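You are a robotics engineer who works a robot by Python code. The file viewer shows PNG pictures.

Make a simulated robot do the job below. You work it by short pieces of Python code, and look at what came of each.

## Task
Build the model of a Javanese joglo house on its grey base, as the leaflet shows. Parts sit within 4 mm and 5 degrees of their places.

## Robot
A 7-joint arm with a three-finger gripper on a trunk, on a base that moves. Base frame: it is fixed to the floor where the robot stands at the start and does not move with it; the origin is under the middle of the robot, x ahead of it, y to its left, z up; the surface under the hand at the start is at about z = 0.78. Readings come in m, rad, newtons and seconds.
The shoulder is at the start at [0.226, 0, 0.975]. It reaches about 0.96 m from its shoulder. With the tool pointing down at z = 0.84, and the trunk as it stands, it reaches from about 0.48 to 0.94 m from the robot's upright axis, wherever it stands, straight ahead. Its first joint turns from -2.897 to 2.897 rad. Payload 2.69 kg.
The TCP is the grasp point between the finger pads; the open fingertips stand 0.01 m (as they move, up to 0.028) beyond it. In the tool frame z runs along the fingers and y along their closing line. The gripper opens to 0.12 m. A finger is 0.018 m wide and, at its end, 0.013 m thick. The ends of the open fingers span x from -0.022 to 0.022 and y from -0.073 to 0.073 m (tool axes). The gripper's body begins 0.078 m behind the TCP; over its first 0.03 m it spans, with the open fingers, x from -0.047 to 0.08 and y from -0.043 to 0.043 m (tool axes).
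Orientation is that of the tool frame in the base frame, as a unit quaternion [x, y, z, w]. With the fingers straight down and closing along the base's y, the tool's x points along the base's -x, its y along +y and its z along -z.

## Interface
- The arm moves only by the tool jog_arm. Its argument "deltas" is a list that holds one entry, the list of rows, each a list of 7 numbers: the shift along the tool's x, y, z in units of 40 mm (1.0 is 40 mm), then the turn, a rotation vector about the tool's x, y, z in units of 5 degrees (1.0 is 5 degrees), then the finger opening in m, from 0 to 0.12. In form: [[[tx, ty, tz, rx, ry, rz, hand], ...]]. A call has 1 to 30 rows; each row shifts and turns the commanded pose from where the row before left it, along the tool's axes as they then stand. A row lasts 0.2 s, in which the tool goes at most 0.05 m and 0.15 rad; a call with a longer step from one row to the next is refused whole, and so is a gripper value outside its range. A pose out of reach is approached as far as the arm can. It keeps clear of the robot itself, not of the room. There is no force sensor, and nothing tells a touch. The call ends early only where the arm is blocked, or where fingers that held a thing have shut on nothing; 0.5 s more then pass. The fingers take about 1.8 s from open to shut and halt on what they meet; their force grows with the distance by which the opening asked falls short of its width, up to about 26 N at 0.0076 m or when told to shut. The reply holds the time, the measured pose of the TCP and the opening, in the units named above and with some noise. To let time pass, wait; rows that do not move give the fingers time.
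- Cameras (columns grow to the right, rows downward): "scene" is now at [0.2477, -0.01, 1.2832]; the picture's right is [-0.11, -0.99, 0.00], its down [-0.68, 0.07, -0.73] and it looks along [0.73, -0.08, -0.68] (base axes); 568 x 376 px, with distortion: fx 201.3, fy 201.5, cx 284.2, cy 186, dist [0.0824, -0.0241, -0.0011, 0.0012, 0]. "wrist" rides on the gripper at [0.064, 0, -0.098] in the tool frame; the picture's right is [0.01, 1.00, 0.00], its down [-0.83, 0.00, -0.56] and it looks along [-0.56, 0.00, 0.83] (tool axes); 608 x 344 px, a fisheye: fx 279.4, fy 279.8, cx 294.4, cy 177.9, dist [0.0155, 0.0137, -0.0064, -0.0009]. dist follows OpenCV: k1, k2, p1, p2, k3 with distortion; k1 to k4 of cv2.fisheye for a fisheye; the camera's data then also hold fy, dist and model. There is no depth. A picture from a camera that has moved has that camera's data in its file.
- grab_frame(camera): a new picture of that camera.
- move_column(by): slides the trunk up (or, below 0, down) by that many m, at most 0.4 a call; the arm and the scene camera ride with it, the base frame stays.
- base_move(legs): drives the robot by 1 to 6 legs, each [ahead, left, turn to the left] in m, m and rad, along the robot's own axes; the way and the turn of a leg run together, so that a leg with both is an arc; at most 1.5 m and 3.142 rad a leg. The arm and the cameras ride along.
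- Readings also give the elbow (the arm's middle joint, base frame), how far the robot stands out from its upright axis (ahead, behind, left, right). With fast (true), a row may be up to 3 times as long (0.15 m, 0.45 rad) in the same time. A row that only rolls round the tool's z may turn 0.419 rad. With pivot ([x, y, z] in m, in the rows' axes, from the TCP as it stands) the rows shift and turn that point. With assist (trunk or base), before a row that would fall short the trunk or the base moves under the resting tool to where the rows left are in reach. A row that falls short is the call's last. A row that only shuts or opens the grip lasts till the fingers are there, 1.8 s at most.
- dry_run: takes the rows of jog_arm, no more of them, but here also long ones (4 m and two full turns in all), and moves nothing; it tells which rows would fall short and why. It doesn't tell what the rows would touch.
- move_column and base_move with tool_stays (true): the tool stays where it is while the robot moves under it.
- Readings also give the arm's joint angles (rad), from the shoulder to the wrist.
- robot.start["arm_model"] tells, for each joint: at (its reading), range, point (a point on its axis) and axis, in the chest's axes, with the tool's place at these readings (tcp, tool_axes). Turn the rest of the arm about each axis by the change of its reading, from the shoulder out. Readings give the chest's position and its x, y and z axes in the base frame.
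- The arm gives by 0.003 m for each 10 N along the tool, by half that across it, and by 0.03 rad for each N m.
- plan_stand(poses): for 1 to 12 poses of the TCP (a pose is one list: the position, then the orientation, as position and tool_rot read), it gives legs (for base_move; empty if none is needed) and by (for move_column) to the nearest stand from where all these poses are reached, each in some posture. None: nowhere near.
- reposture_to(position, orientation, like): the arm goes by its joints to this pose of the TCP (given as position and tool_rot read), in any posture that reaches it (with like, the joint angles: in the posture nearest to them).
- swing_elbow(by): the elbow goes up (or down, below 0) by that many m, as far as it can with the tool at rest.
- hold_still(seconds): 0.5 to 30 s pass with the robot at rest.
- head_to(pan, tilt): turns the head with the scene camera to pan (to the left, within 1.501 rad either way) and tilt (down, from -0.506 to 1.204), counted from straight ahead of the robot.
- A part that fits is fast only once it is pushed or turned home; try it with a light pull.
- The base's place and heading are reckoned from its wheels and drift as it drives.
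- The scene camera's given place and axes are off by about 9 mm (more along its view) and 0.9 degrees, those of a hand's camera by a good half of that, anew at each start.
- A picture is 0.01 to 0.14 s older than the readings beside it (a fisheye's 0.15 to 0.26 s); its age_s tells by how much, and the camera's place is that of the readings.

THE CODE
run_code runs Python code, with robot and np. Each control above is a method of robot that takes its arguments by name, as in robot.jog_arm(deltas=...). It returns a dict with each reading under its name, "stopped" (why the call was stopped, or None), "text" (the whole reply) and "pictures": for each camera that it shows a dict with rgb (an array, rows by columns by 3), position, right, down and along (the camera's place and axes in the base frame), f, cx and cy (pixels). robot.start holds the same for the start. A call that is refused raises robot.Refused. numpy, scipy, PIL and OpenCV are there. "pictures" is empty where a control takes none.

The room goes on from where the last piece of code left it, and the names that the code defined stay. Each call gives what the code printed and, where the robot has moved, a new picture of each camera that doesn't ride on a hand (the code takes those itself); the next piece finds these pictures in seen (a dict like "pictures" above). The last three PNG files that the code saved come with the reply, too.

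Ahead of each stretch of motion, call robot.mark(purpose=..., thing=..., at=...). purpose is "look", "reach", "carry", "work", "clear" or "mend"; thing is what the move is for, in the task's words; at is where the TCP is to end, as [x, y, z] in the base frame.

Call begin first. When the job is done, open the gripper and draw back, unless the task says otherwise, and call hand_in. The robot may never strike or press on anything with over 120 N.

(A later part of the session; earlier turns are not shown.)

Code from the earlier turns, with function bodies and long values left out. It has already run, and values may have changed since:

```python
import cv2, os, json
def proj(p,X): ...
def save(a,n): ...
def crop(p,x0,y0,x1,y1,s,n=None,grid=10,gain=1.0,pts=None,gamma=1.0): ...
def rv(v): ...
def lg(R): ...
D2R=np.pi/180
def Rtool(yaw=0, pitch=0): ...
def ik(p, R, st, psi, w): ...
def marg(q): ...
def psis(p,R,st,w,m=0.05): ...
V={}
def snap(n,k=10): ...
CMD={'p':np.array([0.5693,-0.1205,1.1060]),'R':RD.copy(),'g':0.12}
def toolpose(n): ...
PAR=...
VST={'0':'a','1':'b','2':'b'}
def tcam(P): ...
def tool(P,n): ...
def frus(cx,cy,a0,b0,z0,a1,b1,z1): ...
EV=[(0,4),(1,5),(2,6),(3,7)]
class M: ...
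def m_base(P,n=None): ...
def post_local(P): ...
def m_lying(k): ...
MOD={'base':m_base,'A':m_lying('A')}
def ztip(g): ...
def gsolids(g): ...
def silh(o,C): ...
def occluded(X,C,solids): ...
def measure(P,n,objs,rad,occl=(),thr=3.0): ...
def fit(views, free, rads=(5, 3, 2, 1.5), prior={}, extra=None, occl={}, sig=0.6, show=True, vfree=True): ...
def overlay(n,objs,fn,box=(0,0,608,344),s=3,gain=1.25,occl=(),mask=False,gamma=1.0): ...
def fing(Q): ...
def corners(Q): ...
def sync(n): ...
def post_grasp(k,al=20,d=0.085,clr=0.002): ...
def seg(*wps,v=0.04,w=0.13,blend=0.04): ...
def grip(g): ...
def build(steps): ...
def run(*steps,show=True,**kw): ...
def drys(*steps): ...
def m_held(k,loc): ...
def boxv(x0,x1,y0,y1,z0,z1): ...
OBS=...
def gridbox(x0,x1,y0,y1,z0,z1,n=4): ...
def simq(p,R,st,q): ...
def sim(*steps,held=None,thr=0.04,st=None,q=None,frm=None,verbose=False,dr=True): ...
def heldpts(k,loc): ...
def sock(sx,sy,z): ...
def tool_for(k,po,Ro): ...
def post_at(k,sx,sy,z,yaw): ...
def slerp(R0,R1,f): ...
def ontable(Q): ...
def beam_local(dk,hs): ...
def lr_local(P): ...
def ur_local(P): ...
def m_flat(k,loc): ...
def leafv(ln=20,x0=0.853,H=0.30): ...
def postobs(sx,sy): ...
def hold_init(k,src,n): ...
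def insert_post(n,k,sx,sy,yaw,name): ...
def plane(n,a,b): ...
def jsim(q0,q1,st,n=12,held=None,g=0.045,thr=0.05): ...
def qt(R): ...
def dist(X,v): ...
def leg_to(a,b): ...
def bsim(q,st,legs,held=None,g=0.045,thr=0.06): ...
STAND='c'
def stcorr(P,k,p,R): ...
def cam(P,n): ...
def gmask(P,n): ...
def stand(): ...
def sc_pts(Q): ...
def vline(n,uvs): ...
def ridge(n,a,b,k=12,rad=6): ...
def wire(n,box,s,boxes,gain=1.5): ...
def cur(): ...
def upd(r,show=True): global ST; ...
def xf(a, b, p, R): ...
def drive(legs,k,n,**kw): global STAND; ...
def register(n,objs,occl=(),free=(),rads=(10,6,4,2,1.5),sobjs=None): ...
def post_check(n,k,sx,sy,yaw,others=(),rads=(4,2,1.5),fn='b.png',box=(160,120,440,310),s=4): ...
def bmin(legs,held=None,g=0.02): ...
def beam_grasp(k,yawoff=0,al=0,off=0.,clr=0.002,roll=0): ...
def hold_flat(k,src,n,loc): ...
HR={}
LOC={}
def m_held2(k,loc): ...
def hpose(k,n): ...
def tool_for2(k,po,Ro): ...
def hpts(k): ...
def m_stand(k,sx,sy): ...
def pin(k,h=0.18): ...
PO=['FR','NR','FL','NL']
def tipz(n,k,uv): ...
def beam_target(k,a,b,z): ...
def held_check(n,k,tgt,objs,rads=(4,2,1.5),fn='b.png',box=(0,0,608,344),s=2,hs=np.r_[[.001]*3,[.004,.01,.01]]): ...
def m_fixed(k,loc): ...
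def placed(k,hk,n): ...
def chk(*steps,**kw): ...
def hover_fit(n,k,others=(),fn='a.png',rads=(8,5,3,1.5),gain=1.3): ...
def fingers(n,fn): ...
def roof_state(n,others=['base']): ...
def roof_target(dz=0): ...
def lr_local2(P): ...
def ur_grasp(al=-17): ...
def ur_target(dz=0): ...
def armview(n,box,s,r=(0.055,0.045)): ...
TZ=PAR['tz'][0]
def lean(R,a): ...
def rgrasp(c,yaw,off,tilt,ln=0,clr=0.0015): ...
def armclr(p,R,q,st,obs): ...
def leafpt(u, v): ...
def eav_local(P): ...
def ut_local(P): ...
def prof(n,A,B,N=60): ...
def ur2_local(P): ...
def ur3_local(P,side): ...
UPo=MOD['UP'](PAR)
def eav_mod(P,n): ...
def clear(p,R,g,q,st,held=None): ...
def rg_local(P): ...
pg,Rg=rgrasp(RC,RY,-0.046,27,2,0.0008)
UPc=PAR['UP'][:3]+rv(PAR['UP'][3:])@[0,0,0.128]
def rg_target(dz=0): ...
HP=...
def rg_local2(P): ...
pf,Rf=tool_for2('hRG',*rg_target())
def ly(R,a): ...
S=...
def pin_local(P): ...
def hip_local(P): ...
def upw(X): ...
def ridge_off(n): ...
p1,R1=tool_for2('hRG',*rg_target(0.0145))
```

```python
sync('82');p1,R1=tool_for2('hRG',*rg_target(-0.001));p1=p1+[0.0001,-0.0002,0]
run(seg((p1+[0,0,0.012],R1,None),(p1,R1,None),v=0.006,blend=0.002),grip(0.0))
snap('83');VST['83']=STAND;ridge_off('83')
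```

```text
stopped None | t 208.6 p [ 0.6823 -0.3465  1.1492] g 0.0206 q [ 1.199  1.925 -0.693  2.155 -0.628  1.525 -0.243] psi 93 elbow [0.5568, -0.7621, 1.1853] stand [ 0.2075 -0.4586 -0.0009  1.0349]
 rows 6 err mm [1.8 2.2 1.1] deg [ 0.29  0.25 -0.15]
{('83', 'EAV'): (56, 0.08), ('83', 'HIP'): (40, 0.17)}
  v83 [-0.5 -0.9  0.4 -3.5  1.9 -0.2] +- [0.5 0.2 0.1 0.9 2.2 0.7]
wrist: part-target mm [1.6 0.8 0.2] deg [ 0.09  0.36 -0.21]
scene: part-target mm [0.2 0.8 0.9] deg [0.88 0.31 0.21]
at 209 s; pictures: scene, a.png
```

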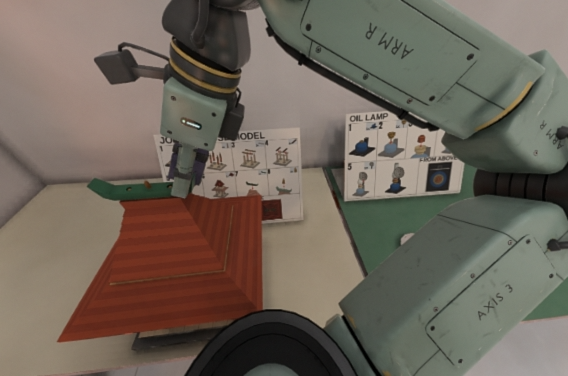

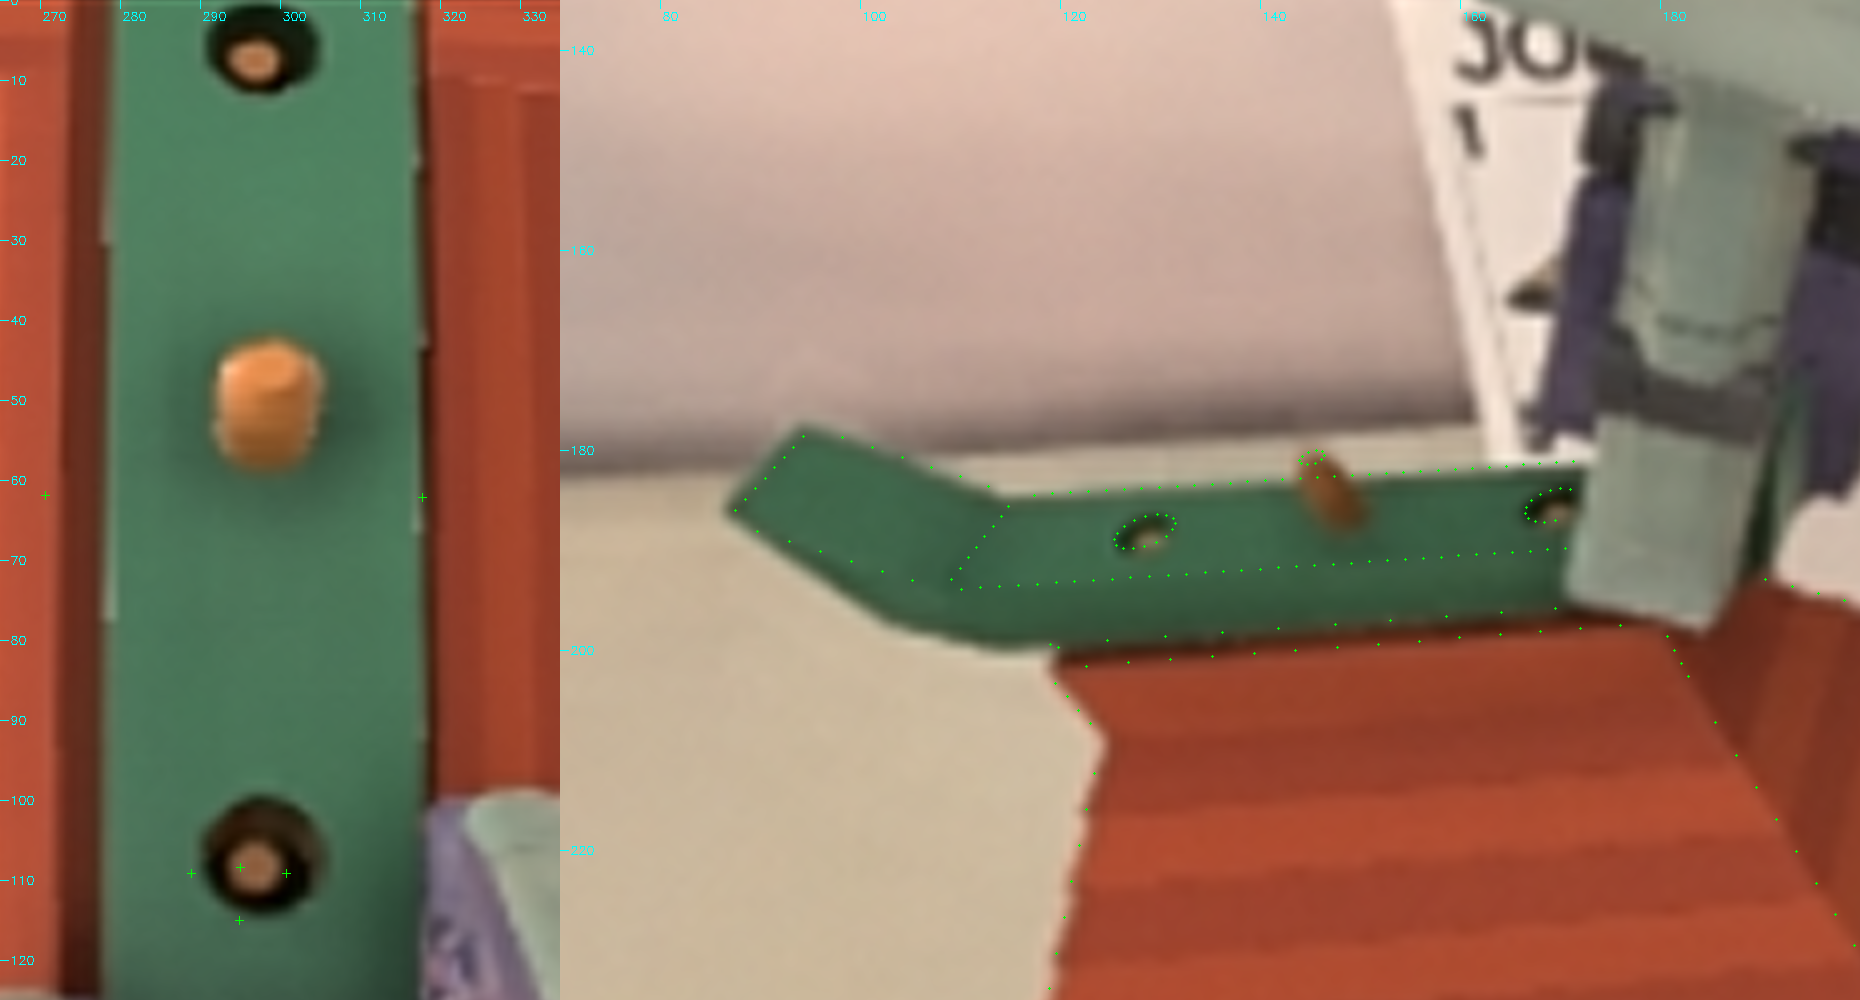

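```python
F0=np.array([0.612,0.288,TZ+0.018]);out=[]
for n in V:
    try: c=cam(PAR,n)
    except: continue
    cc=(F0-c['position'])@c['R']
    if cc[2]<0.45*np.hypot(cc[0],cc[1]): continue
    u=proj(c,F0);H,W=c['rgb'].shape[:2]
    if 10<u[0]<W-10 and 10<u[1]<H-10 and not gmask(PAR,n)[int(u[1]),int(u[0])]:
        d=F0-c['position'];out.append((np.linalg.norm(d)/(201 if n[0]=='s' else 279),n,u,round(np.arcsin(-d[2]/np.linalg.norm(d))/D2R)))
out.sort(key=lambda a:a[0]);print([(round(a*1000,2),b,e) for a,b,c,e in out[:30]])
def rect(n,C,hw=0.025,s=7000):
    c=cam(PAR,n);d=C-c['position'];d/=np.linalg.norm(d);e1=np.cross(d,[0,0,1]);e1/=np.linalg.norm(e1);e2=np.cross(d,e1);N=int(2*hw*s)
    a,b=np.meshgrid(np.linspace(-hw,hw,N),np.linspace(-hw,hw,N));u=proj(c,(C+a[...,None]*e1+b[...,None]*e2).reshape(-1,3)).reshape(N,N,2).astype(np.float32)
    im=np.clip(cv2.remap(c['rgb'].astype(np.float32),u[...,0],u[...,1],cv2.INTER_CUBIC)*1.3,0,255).astype(np.uint8).copy();cv2.putText(im,'%s el%d'%(n,np.arcsin(-d[2])/D2R),(5,20),0,0.6,(0,0,255),1);return im
ims=[rect(n,F0) for _,n,u,e in out[:12]]
save(np.concatenate([np.concatenate(ims[i:i+4],1) for i in(0,4,8)],0),'a.png')
sc=[]
for n in V:
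    try: c=cam(PAR,n)
    except Exception as e: continue
    X=leafpt([0.84,0.9,0.9,0.84],[0.48,0.48,0.57,0.57]);cc=(X-c['position'])@c['R']
    if (cc[:,2]<0.05).any(): continue
    u=proj(c,X);H,W=c['rgb'].shape[:2]
    if (u<0).any() or (u[:,0]>W).any() or (u[:,1]>H).any(): continue
    uc=u.mean(0).astype(int)
    if not gmask(PAR,n)[uc[1],uc[0]]: sc.append((int(cv2.contourArea(u.astype(np.float32))),n))
sc.sort(reverse=True);ims=[]
for _,n in sc[:8]:
    c=cam(PAR,n);uu,vv=np.meshgrid(np.linspace(0.82,0.92,350),np.linspace(0.455,0.595,350));u=proj(c,leafpt(uu,vv).reshape(-1,3)).reshape(350,350,2).astype(np.float32)
    a=cv2.remap(c['rgb'].astype(np.float32),u[...,0],u[...,1],cv2.INTER_CUBIC);a=np.clip(a*240/np.percentile(a,95),0,255).astype(np.uint8).copy();cv2.putText(a,n,(5,20),0,0.7,(255,0,0),2);ims.append(a)
save(np.concatenate([np.concatenate(ims[i:i+4],1) for i in(0,4)],0),'b.png')
```

```text
[(np.float64(0.95), '43', 32), (np.float64(1.21), '61', 19), (np.float64(1.21), '62', 19), (np.float64(1.23), '60', 22), (np.float64(1.24), '31', 44), (np.float64(1.26), '63', 25), (np.float64(1.27), '59', 27), (np.float64(1.69), '0', 60), (np.float64(2.11), '1', 44), (np.float64(2.16), '20', 36), (np.float64(2.22), '56', 33), (np.float64(2.23), '58', 33), (np.float64(2.53), 's19', 70), (np.float64(2.53), 's18', 70), (np.float64(2.53), 's17', 69), (np.float64(2.62), '72', 37), (np.float64(2.67), '71', 38), (np.float64(2.73), 's28', 60), (np.float64(2.73), 's29', 60), (np.float64(2.73), 's30', 60), (np.float64(2.84), '74', 38), (np.float64(2.84), '73', 38), (np.float64(3.13), 's56', 58), (np.float64(3.13), 's58', 58), (np.float64(3.13), 's70', 58), (np.float64(3.13), 's57', 58), (np.float64(3.13), 's69', 58), (np.float64(3.13), 's68', 58), (np.float64(3.13), 's54', 58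), (np.float64(3.13), 's55', 58)]
at 209 s; pictures: a.png, b.png
```

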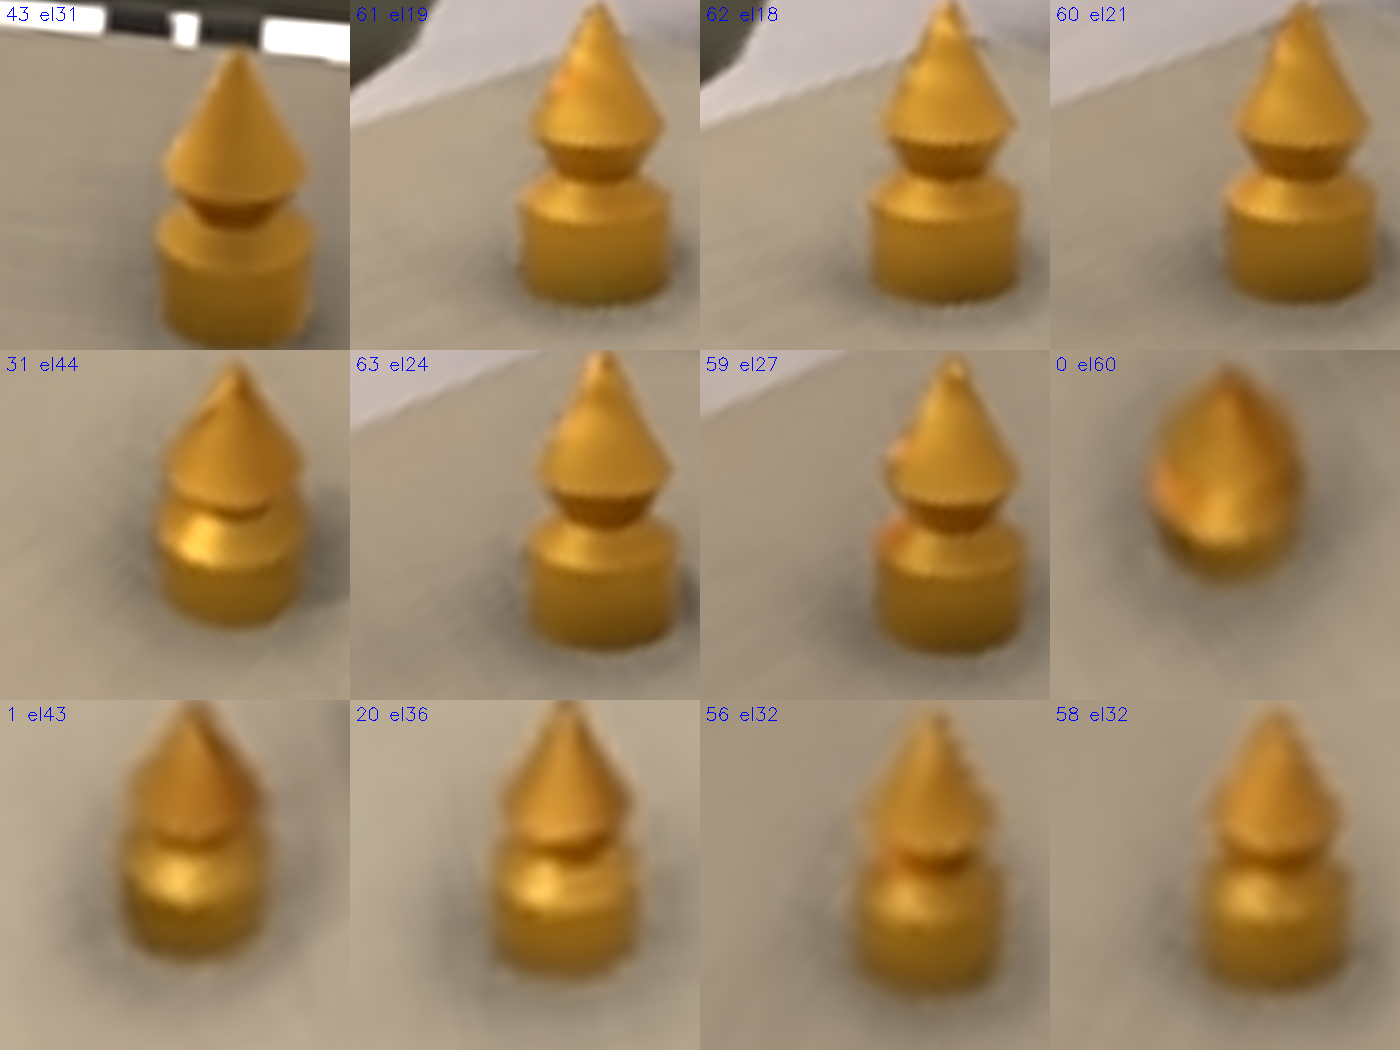

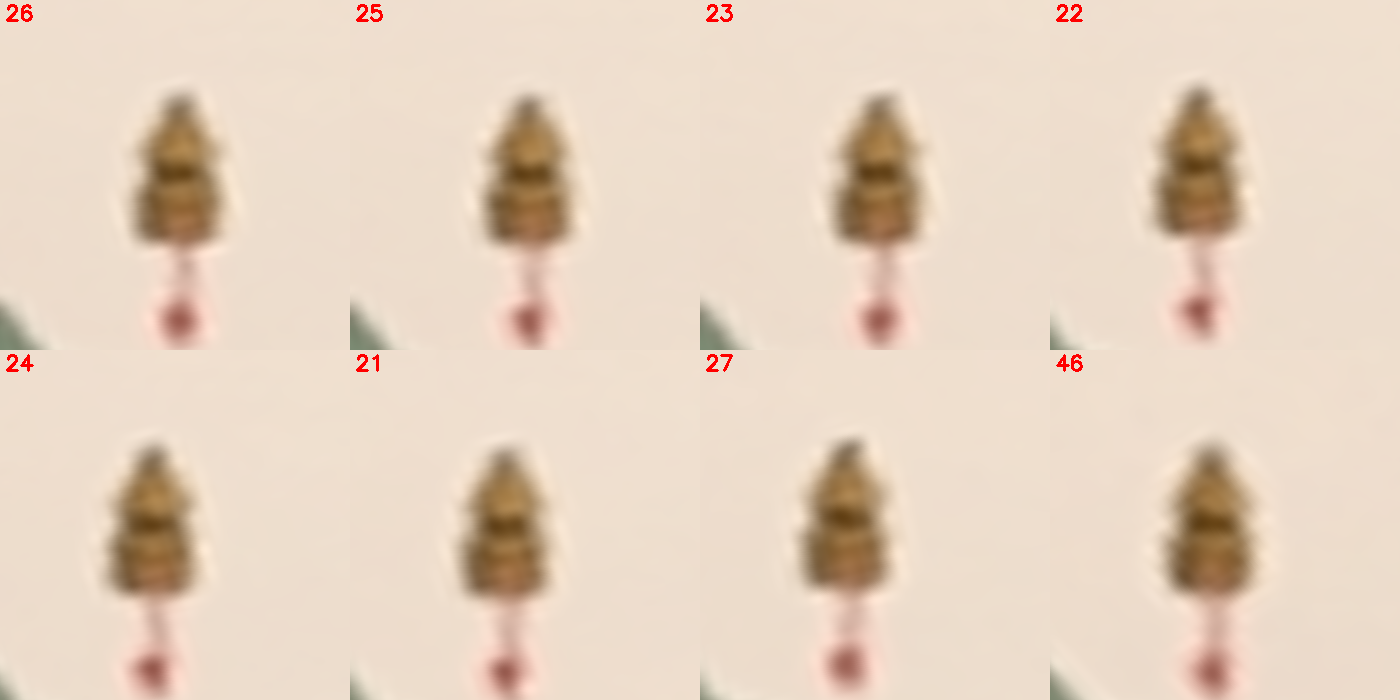

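```python
PAR['fnd']=np.array([0.011,0.0125,0.006,0.017,0.010,0.024,0.001,0.043])
def fin_out(P,p,R,C):
    r0,z0,r1,z1,r2,z2,r3,z3=P['fnd'];m=M();c=R.T@(C-p);az=np.arctan2(c[1],c[0]);rho=np.hypot(c[0],c[1]);pr=[(r0,0),(r0,z0),(r1,z1),(r2,z2),(r3,z3)]
    def pt(r,a,z): return np.array([r*np.cos(a),r*np.sin(a),z])
    t=np.arange(20)*2*np.pi/20
    for k,((ra,za),(rb,zb)) in enumerate(zip(pr[:-1],pr[1:])):
        m.S.append(np.array([pt(r*.96,a,z) for r,z in((ra,za),(rb,zb)) for a in t]))
        if k in(0,3):
            d=np.arccos(np.clip((ra+(rb-ra)/(zb-za)*(c[2]-za))/rho,-.999,.999))
            if d<2.6:
                for s in(-1,1): m.line(pt(ra,az+s*d,za),pt(rb,az+s*d,zb),6)
    def arc(r,z,a):
        m.X.append(np.array([pt(r,b,z) for b in a]));m.T.append(np.c_[-np.sin(a),np.cos(a),0*a]);m.K+=[0]*len(a);m.r+=[0]*len(a)
    arc(r0,0,az+np.linspace(-1.4,1.4,14));arc(r2,z2,az+np.linspace(-1.5,1.5,10));arc(r0,z0,az+np.linspace(-1.4,1.4,8))
    return m.out(p,R)
MOD['FN']=lambda P,n: fin_out(P,np.r_[P['FN'],P['tz']],np.eye(3),cam(PAR,n)['position'])
PAR['FN']=np.array([0.617,0.297])
vs=['43','61','62','60','31','63','59']
fit({n:['FN'] for n in vs},['FN'],rads=(4,3,2),sig=0.4,vfree=False)
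fit({n:['FN'] for n in vs},['FN','fnd'],rads=(2,1.5,1.2),sig=0.4,prior={'fnd':(PAR['fnd'].copy(),np.array([.002,.002,.0002,.0002,.002,.002,.0003,.003]))})
ims=[]
for n in vs[:6]:
    u=proj(cam(PAR,n),np.r_[PAR['FN'],TZ+.02]);ims.append(overlay(n,['FN'],None,box=(int(u[0])-28,int(u[1])-28,int(u[0])+28,int(u[1])+28),s=8))
save(np.concatenate([np.concatenate(ims[i:i+3],1) for i in(0,3)],0),'a.png')
def fgrasp(c,yaw,tilt,clr=0.001):
    R=Rtool(yaw,-tilt);z=R[:,2];A=np.array(c)+[0,0,0.009]   # tool axis crosses the finial's axis here
    s=(0.009-clr-0.022*np.sin(tilt*D2R))/np.cos(tilt*D2R)
    return A+z*s-z*0.0276,R
FC=np.r_[PAR['FN'],TZ];FT=UPc+[0,0,0.012]
for st in([-0.03,-0.05,0,1.034],[0.0,-0.1,0,1.034],[0.03,-0.1,0,1.034],[-0.03,-0.15,0,1.034]):
    for tilt in(12,15):
        p,R=fgrasp(FC,190,tilt);q=ik(p,R,st,95,1);p2,R2=fgrasp(FT+[0,0,.024],195,tilt);q2=ik(p2,R2,st,95,1)
        print(st,tilt,psis(p,R,st,1),q.round(2),armclr(p,R,q,st,['RF','UP']),psis(p2,R2,st,1),q2.round(2))
```

```text
{('43', 'FN'): (46, 0.38), ('61', 'FN'): (55, 0.25), ('62', 'FN'): (55, 0.31), ('60', 'FN'): (56, 0.32), ('31', 'FN'): (53, 0.29), ('63', 'FN'): (56, 0.57), ('59', 'FN'): (56, 0.21)}
  FN [617.  298.6] +- [0.1 0.1]
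{('43', 'FN'): (46, 0.15), ('61', 'FN'): (54, 0.11), ('62', 'FN'): (55, 0.08), ('60', 'FN'): (55, 0.11), ('31', 'FN'): (54, 0.13), ('63', 'FN'): (55, 0.07), ('59', 'FN'): (56, 0.12)}
  FN [617.1 296.7] +- [0.7 0.8]
  fnd [10.6 12.8  6.  17.   9.3 23.8  1.  42.1] +- [0.1 0.1 0.2 0.2 0.1 0.1 0.3 0.7]
  v43 [-0.3 -0.1  0.9 -0.5  0.9  0. ] +- [0.9 0.8 0.7 2.9 2.8 2.9]
  v61 [-0.3  0.4  0.4  0.9  0.3  0.1] +- [0.9 0.9 0.8 2.6 2.8 2.5]
  v62 [-0.   0.4  0.3  0.3  0.2 -0.3] +- [0.9 0.9 0.8 2.5 2.7 2.5]
  v60 [ 0.4  0.1 -0.1  0.  -0.4 -0.7] +- [0.9 0.9 0.8 2.6 2.8 2.5]
  v31 [-0.4 -0.4 -0.3 -0.7  0.6  0.7] +- [0.8 0.9 1.  2.6 2.7 2.7]
  v63 [ 0.6 -0.7 -1.1 -1.9 -1.2 -0.4] +- [0.9 0.9 0.8 2.6 2.8 2.5]
  v59 [ 0.1  0.3  0.3  0.7 -0.3 -0.3] +- [0.9 0.9 0.8 2.5 2.7 2.5]
[-0.03, -0.05, 0, 1.034] 12 [[-130, -50], [50, 120]] [ 0.16  1.51 -1.5   1.82 -1.82  1.63  1.46] (np.float64(0.0225234042269446), 'upper', 'RF') [[90, 95]] [ 1.23  2.04 -1.1   1.23 -1.21  1.92 -0.04]
[-0.03, -0.05, 0, 1.034] 15 [[-135, -55], [55, 120]] [ 0.17  1.51 -1.51  1.86 -1.88  1.63  1.49] (np.float64(0.020020896484258033), 'upper', 'RF') [[90, 100]] [ 1.28  2.03 -1.08  1.28 -1.19  1.87 -0.03]
[0.0, -0.1, 0, 1.034] 12 [[-135, -50], [50, 120]] [ 0.02  1.51 -1.5   1.76 -1.83  1.64  1.54] (np.float64(0.023426527042199774), 'upper', 'RF') [[90, 95]] [ 1.29  2.03 -1.02  1.43 -1.15  1.92  0.13]
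[0.0, -0.1, 0, 1.034] 15 [[-135, -50], [50, 120]] [ 0.03  1.51 -1.51  1.8  -1.88  1.65  1.57] (np.float64(0.021485019875817246), 'upper', 'RF') [[90, 100]] [ 1.33  2.02 -1.    1.47 -1.14  1.87  0.14]
[0.03, -0.1, 0, 1.034] 12 [[-130, -55], [55, 115]] [ 0.01  1.51 -1.51  1.83 -1.82  1.66  1.62] (np.float64(0.024356663619557406), 'upper', 'RF') [[90, 95]] [ 1.37  2.02 -0.97  1.52 -1.1   1.92  0.16]
[0.03, -0.1, 0, 1.034] 15 [[-135, -55], [55, 115]] [ 0.01  1.51 -1.51  1.87 -1.88  1.67  1.65] (np.float64(0.02300589815156523), 'upper', 'RF') [[90, 100]] [ 1.42  2.02 -0.96  1.56 -1.09  1.86  0.16]
[-0.03, -0.15, 0, 1.034] 12 [[-140, -45], [45, 125]] [-0.12  1.52 -1.5   1.52 -1.83  1.61  1.44] (np.float64(0.0227120127207176), 'upper', 'RF') [[90, 95]] [ 1.14  2.03 -1.03  1.4  -1.19  1.93  0.23]
[-0.03, -0.15, 0, 1.034] 15 [[-145, -45], [45, 125]] [-0.11  1.52 -1.5   1.56 -1.89  1.62  1.48] (np.float64(0.020296966873996458), 'upper', 'RF') [[90, 100]] [ 1.19  2.02 -1.01  1.45 -1.18  1.87  0.24]
at 209 s; pictures: a.png
```

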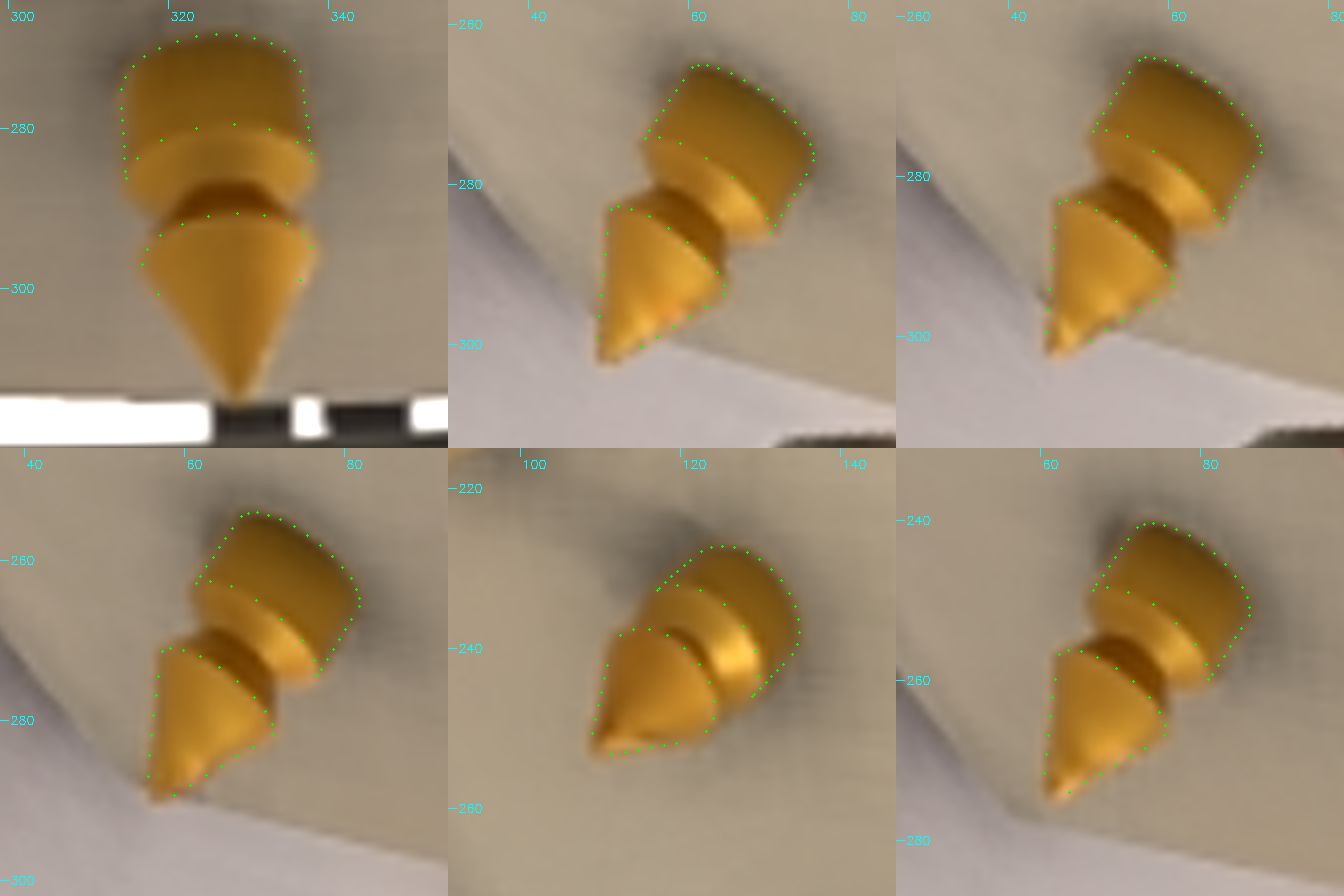

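```python
pc=CMD['p']+[0,0,0.048]
S=[grip(0.042),seg((pc,None,None),v=0.025)]
chk(*S,thr=0.02)
robot.mark(purpose='clear',thing='ridge',at=pc.tolist())
run(*S)
snap('84');VST['84']=STAND
t=rg_target();PAR['RD_']=np.r_[t[0],0,0,0];HR['RD_']=t[1];LOC['RD_']=rg_local2;MOD['RD_']=m_fixed('RD_',rg_local2)
fit({'84':['EAV','HIP']},[],rads=(6,4,2,1.5),sig=0.3,occl={'84':['RD_']})
fit({'84':['EAV','UP','RD_']},['RD_'],rads=(3,2,1.5),sig=0.3,prior={'RD_':(np.r_[t[0],0,0,0],np.r_[[.003]*3,[.02]*3])})
print('ridge-target mm',(PAR['RD_'][:3]-t[0])*1000)
save(np.concatenate([overlay('84',['RD_','UP'],None,box=(255,0,345,180),s=5,gain=1.7),np.concatenate([crop(V[n],75,165,215,210,10,gain=1.6) for n in('s83','s84')],0)],1),'a.png')
```

```text
rows 4 end q [ 1.18  2.   -0.64  2.02 -0.57  1.6  -0.26] psi 93 margin (np.float64(0.16), 4)
   ('fing', 'UPb') [(1, 18)]
(5, 'every row is in reach')
stopped None | t 210.5 p [ 0.6822 -0.3476  1.1942] g 0.0424 q [ 1.15   1.984 -0.637  2.021 -0.593  1.618 -0.225] psi 95 elbow [0.565, -0.7469, 1.206] stand [ 0.2079 -0.4585 -0.0009  1.0344]
 rows 5 err mm [ 1.8  1.1 -1.9] deg [-0.12  0.18 -0.26]
{('84', 'EAV'): (63, 0.08), ('84', 'HIP'): (50, 0.13)}
  v84 [-2.1 -0.7 -0.3 -2.2 -1.6  1.3] +- [0.2 0.1 0.1 0.6 0.8 0.6]
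{('84', 'EAV'): (63, 0.09), ('84', 'UP'): (87, 0.19), ('84', 'RD_'): (154, 0.18)}
  RD_ [ 681.6 -290.4 1114.9  -18.1  -13.4   -2.1] +- [0.1 0.1 0.2 4.6 6.7 1. ]
  v84 [-2.4 -0.8 -0.3 -1.5 -2.4  1.4] +- [0.1 0.1 0.1 0.6 0.4 0.6]
ridge-target mm [0.637  0.1277 0.4774]
at 210 s; pictures: scene, a.png
```

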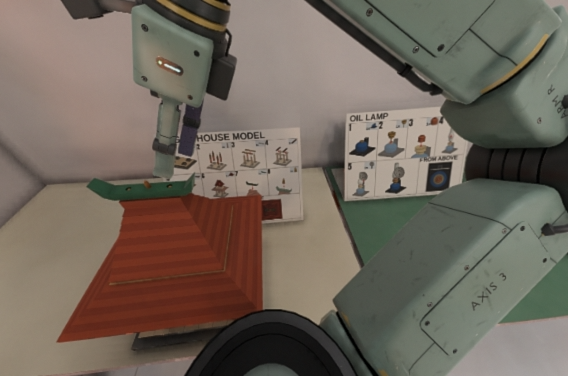

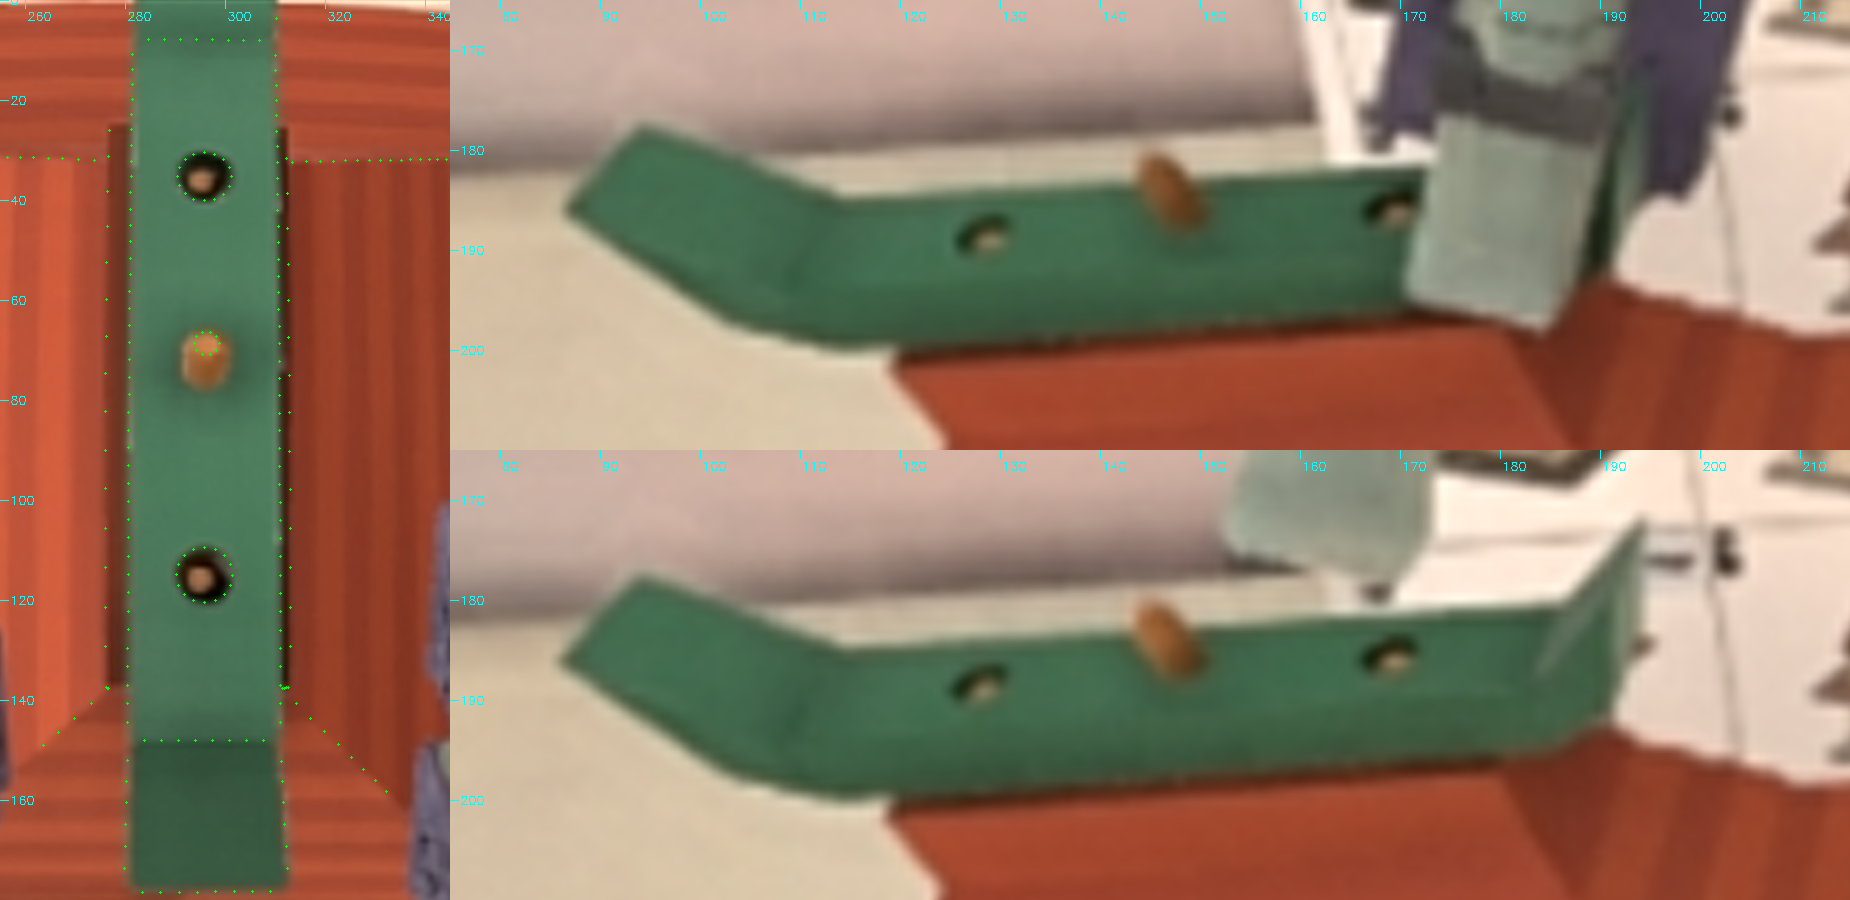

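```python
PAR['RD_'][3:5]=0;PAR['RD_'][2]=UPc[2]
o=MOD['RD_'](PAR)['S'];OBS['RGb']=o[0];OBS['RGh0']=o[1];OBS['RGh1']=o[2];OBS['RGp']=boxv(-.003,.003,-.003,.003,.012,.024)+PAR['RD_'][:3];OBS['UPb']=UPo['S'][1]
OBS['fin']=np.concatenate(MOD['FN'](PAR,'43')['S'])
stD=[-0.07,-0.15,0,1.034];l=leg_to(stand(),stD);assert bmin([l],g=0.042)>0.015
pg,Rg=fgrasp(FC,175,12)
robot.mark(purpose='reach',thing='finial',at=pg.tolist())
drive([l],'k','85')
fit({'s85':['EAV','UP','base','RD_','FN']},['stk'],rads=(8,5,3,2),vfree=False,occl={'s85':['RF']+list(PO)});sync('85');print(stand())
overlay('s85',['EAV','UP','base','RD_','FN'],'b.png',box=(0,0,568,376),s=2.5,occl=['RF']);overlay('85',['EAV','UP','base','RD_','FN'],'a.png',s=2.4,occl=['RF'])
S=[seg((pg+[-0.02,-0.02,0.14],Rg,0.045),(pg+[0,0,0.06],Rg,None),w=0.145),grip(0.045),grip(0.045)]
sim(*S,thr=0.06,verbose=True)
```

```text
[(('fing', 'RGh0'), 26), (('fing', 'RGp'), 27), (('fing', 'RGb'), 33), (('fing', 'UPb'), 45)]
stopped None | t 213.5 p [ 0.4113 -0.0478  1.1934] g 0.0424 q [ 1.15   1.984 -0.637  2.023 -0.593  1.616 -0.223] psi 95 elbow [0.2996, -0.4376, 1.2058] stand [-0.0635 -0.1548 -0.0082  1.0341]
{('s85', 'EAV'): (68, 0.23), ('s85', 'UP'): (83, 0.33), ('s85', 'base'): (214, 0.18), ('s85', 'RD_'): (188, 0.63), ('s85', 'FN'): (55, 0.15)}
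  stk [ 2.7 15.6 31.7] +- [0.3 0.1 0.8]
[np.float64(-0.06751981528615555), np.float64(-0.15182488795291643), np.float64(-0.0028373015196075987), np.float64(1.0341)]
1 [ 0.4132 -0.0315  1.1856] [ 1.15  2.01 -0.66  2.04 -0.61  1.57 -0.18] 91
2 [ 0.4254 -0.0105  1.1697] [ 1.15  2.06 -0.72  2.07 -0.64  1.49 -0.09] 83
3 [0.4406 0.0157 1.1498] [ 1.09  2.11 -0.79  2.09 -0.71  1.42  0.08] 77
4 [0.4558 0.0419 1.1299] [ 0.95  2.09 -0.86  2.1  -0.85  1.42  0.31] 77
5 [0.471  0.0682 1.11  ] [ 0.84  2.1  -0.94  2.09 -0.95  1.41  0.51] 75
6 [0.4862 0.0944 1.0901] [ 0.7   2.09 -1.03  2.06 -1.06  1.43  0.71] 75
7 [0.5014 0.1207 1.0702] [ 0.59  2.1  -1.13  2.02 -1.13  1.43  0.88] 73
8 [0.5166 0.1469 1.0502] [ 0.46  2.09 -1.22  1.96 -1.21  1.46  1.04] 73
9 [0.5318 0.1731 1.0303] [ 0.34  2.1  -1.33  1.88 -1.25  1.46  1.18] 71
10 [0.547  0.1994 1.0104] [ 0.23  2.1  -1.44  1.79 -1.28  1.46  1.3 ] 69
11 [0.5622 0.2256 0.9905] [ 0.1   2.07 -1.53  1.67 -1.31  1.49  1.41] 69
12 [0.5774 0.2518 0.9706] [-0.02  2.03 -1.61  1.54 -1.33  1.51  1.51] 69
13 [0.5908 0.2732 0.9462] [-0.11  1.99 -1.68  1.43 -1.35  1.52  1.57] 69
14 [0.6013 0.2864 0.9143] [-0.16  1.94 -1.74  1.37 -1.38  1.49  1.58] 69
15 [0.6085 0.2936 0.8857] [-0.19  1.9  -1.78  1.34 -1.41  1.46  1.58] 69
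16 [0.6121 0.2972 0.8714] [-0.2   1.88 -1.79  1.32 -1.43  1.44  1.58] 69
rows 16 end q [-0.2   1.88 -1.79  1.32 -1.43  1.44  1.58] psi 69 margin (np.float64(0.06), 3)
   ('fing', 'fin') [(15, 41), (16, 31)]
(18, 'every row is in reach')
at 214 s; pictures: scene, b.png, a.png
```

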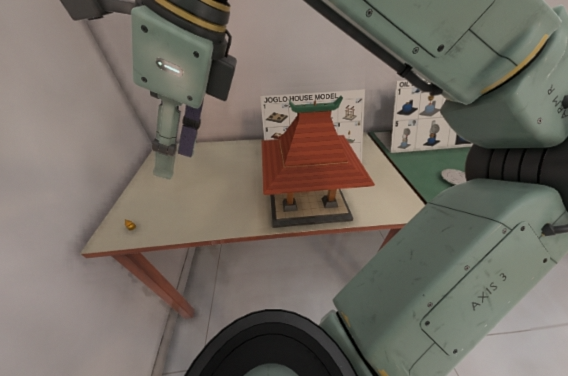

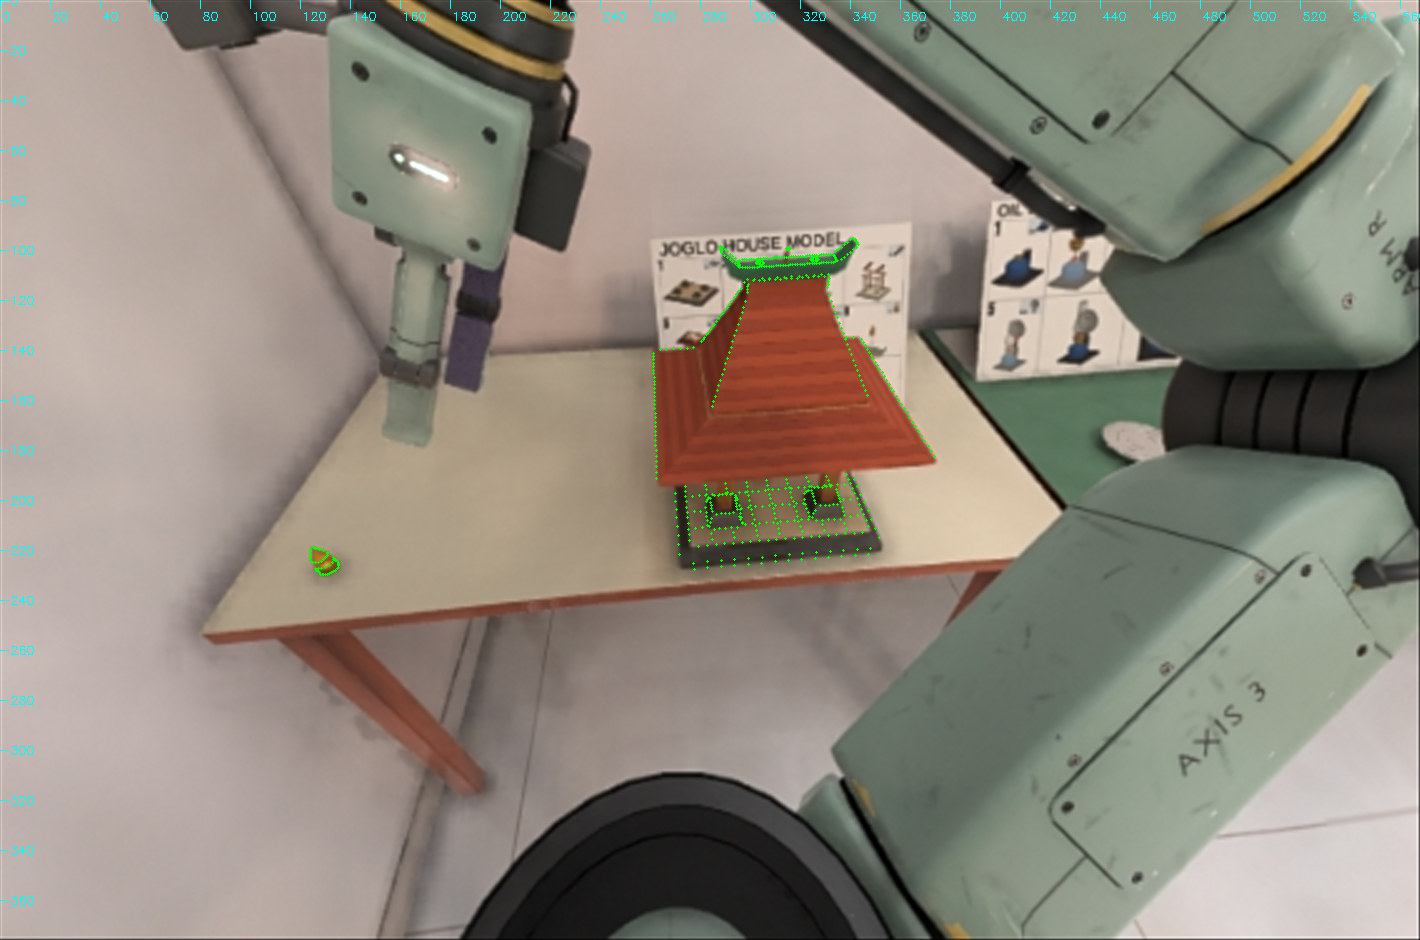

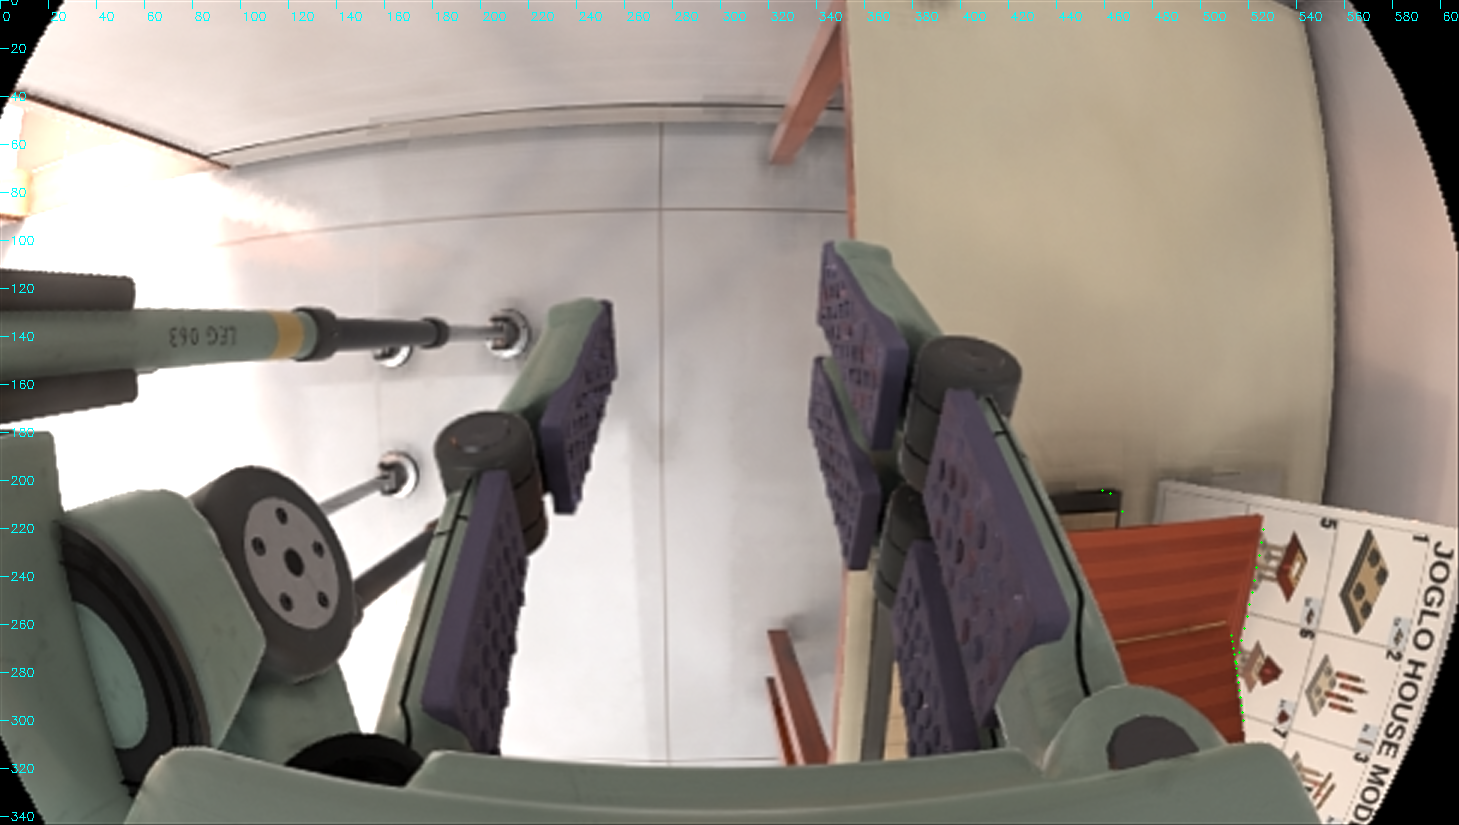

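```python
pg,Rg=fgrasp(FC,185,12)
S=[seg((pg+[-0.02,-0.02,0.13],Rg,0.045),(pg+[0,0,0.045],Rg,None),w=0.145),grip(0.045),grip(0.045)]
chk(*S,thr=0.05)
run(*S)
snap('86');VST['86']=STAND;F1=PAR['FN'].copy()
fit({'86':['FN']},['FN'],rads=(12,8,5,3,2),sig=0.3,vfree=False)
fit({'86':['FN']},['FN','fnd'],rads=(2,1.5),sig=0.3,prior={'fnd':(PAR['fnd'].copy(),np.array([.0002,.0002,.0002,.0002,.0002,.0002,.0003,.001]))})
overlay('86',['FN'],'a.png',s=2.4);overlay('86',['FN'],'b.png',box=(250,100,345,190),s=10);
```

```text
rows 15 end q [-0.18  1.89 -1.83  1.37 -1.41  1.36  1.42] psi 67 margin (np.float64(0.05), 4)
   ('fing', 'fin') [(14, 31), (15, 23)]
   ('fing', 'table') [(15, 46)]
(17, 'every row is in reach')
stopped None | t 217.2 p [0.6119 0.2961 0.8572] g 0.0456 q [-0.154  1.773 -1.682  1.37  -1.564  1.475  1.433] psi 78 elbow [0.5072, -0.0746, 1.1032] stand [-0.068  -0.1514 -0.0027  1.0336]
 rows 17 err mm [-0.2 -0.2  0.8] deg [ 0.03 -0.4   0.04]
{('86', 'FN'): (42, 0.25)}
  FN [616.2 296.7] +- [0.1 0.1]
{('86', 'FN'): (43, 0.18)}
  FN [616.2 296.7] +- [1.2 1.2]
  fnd [10.7 12.8  6.  17.   9.7 23.8  1.  42.1] +- [0.1 0.2 0.2 0.2 0.1 0.2 0.3 1. ]
  v86 [-0.  -0.  -0.9  0.1 -0.4  0. ] +- [1.2 1.2 1.1 2.7 2.8 3. ]
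at 217 s; pictures: scene, a.png, b.png
```

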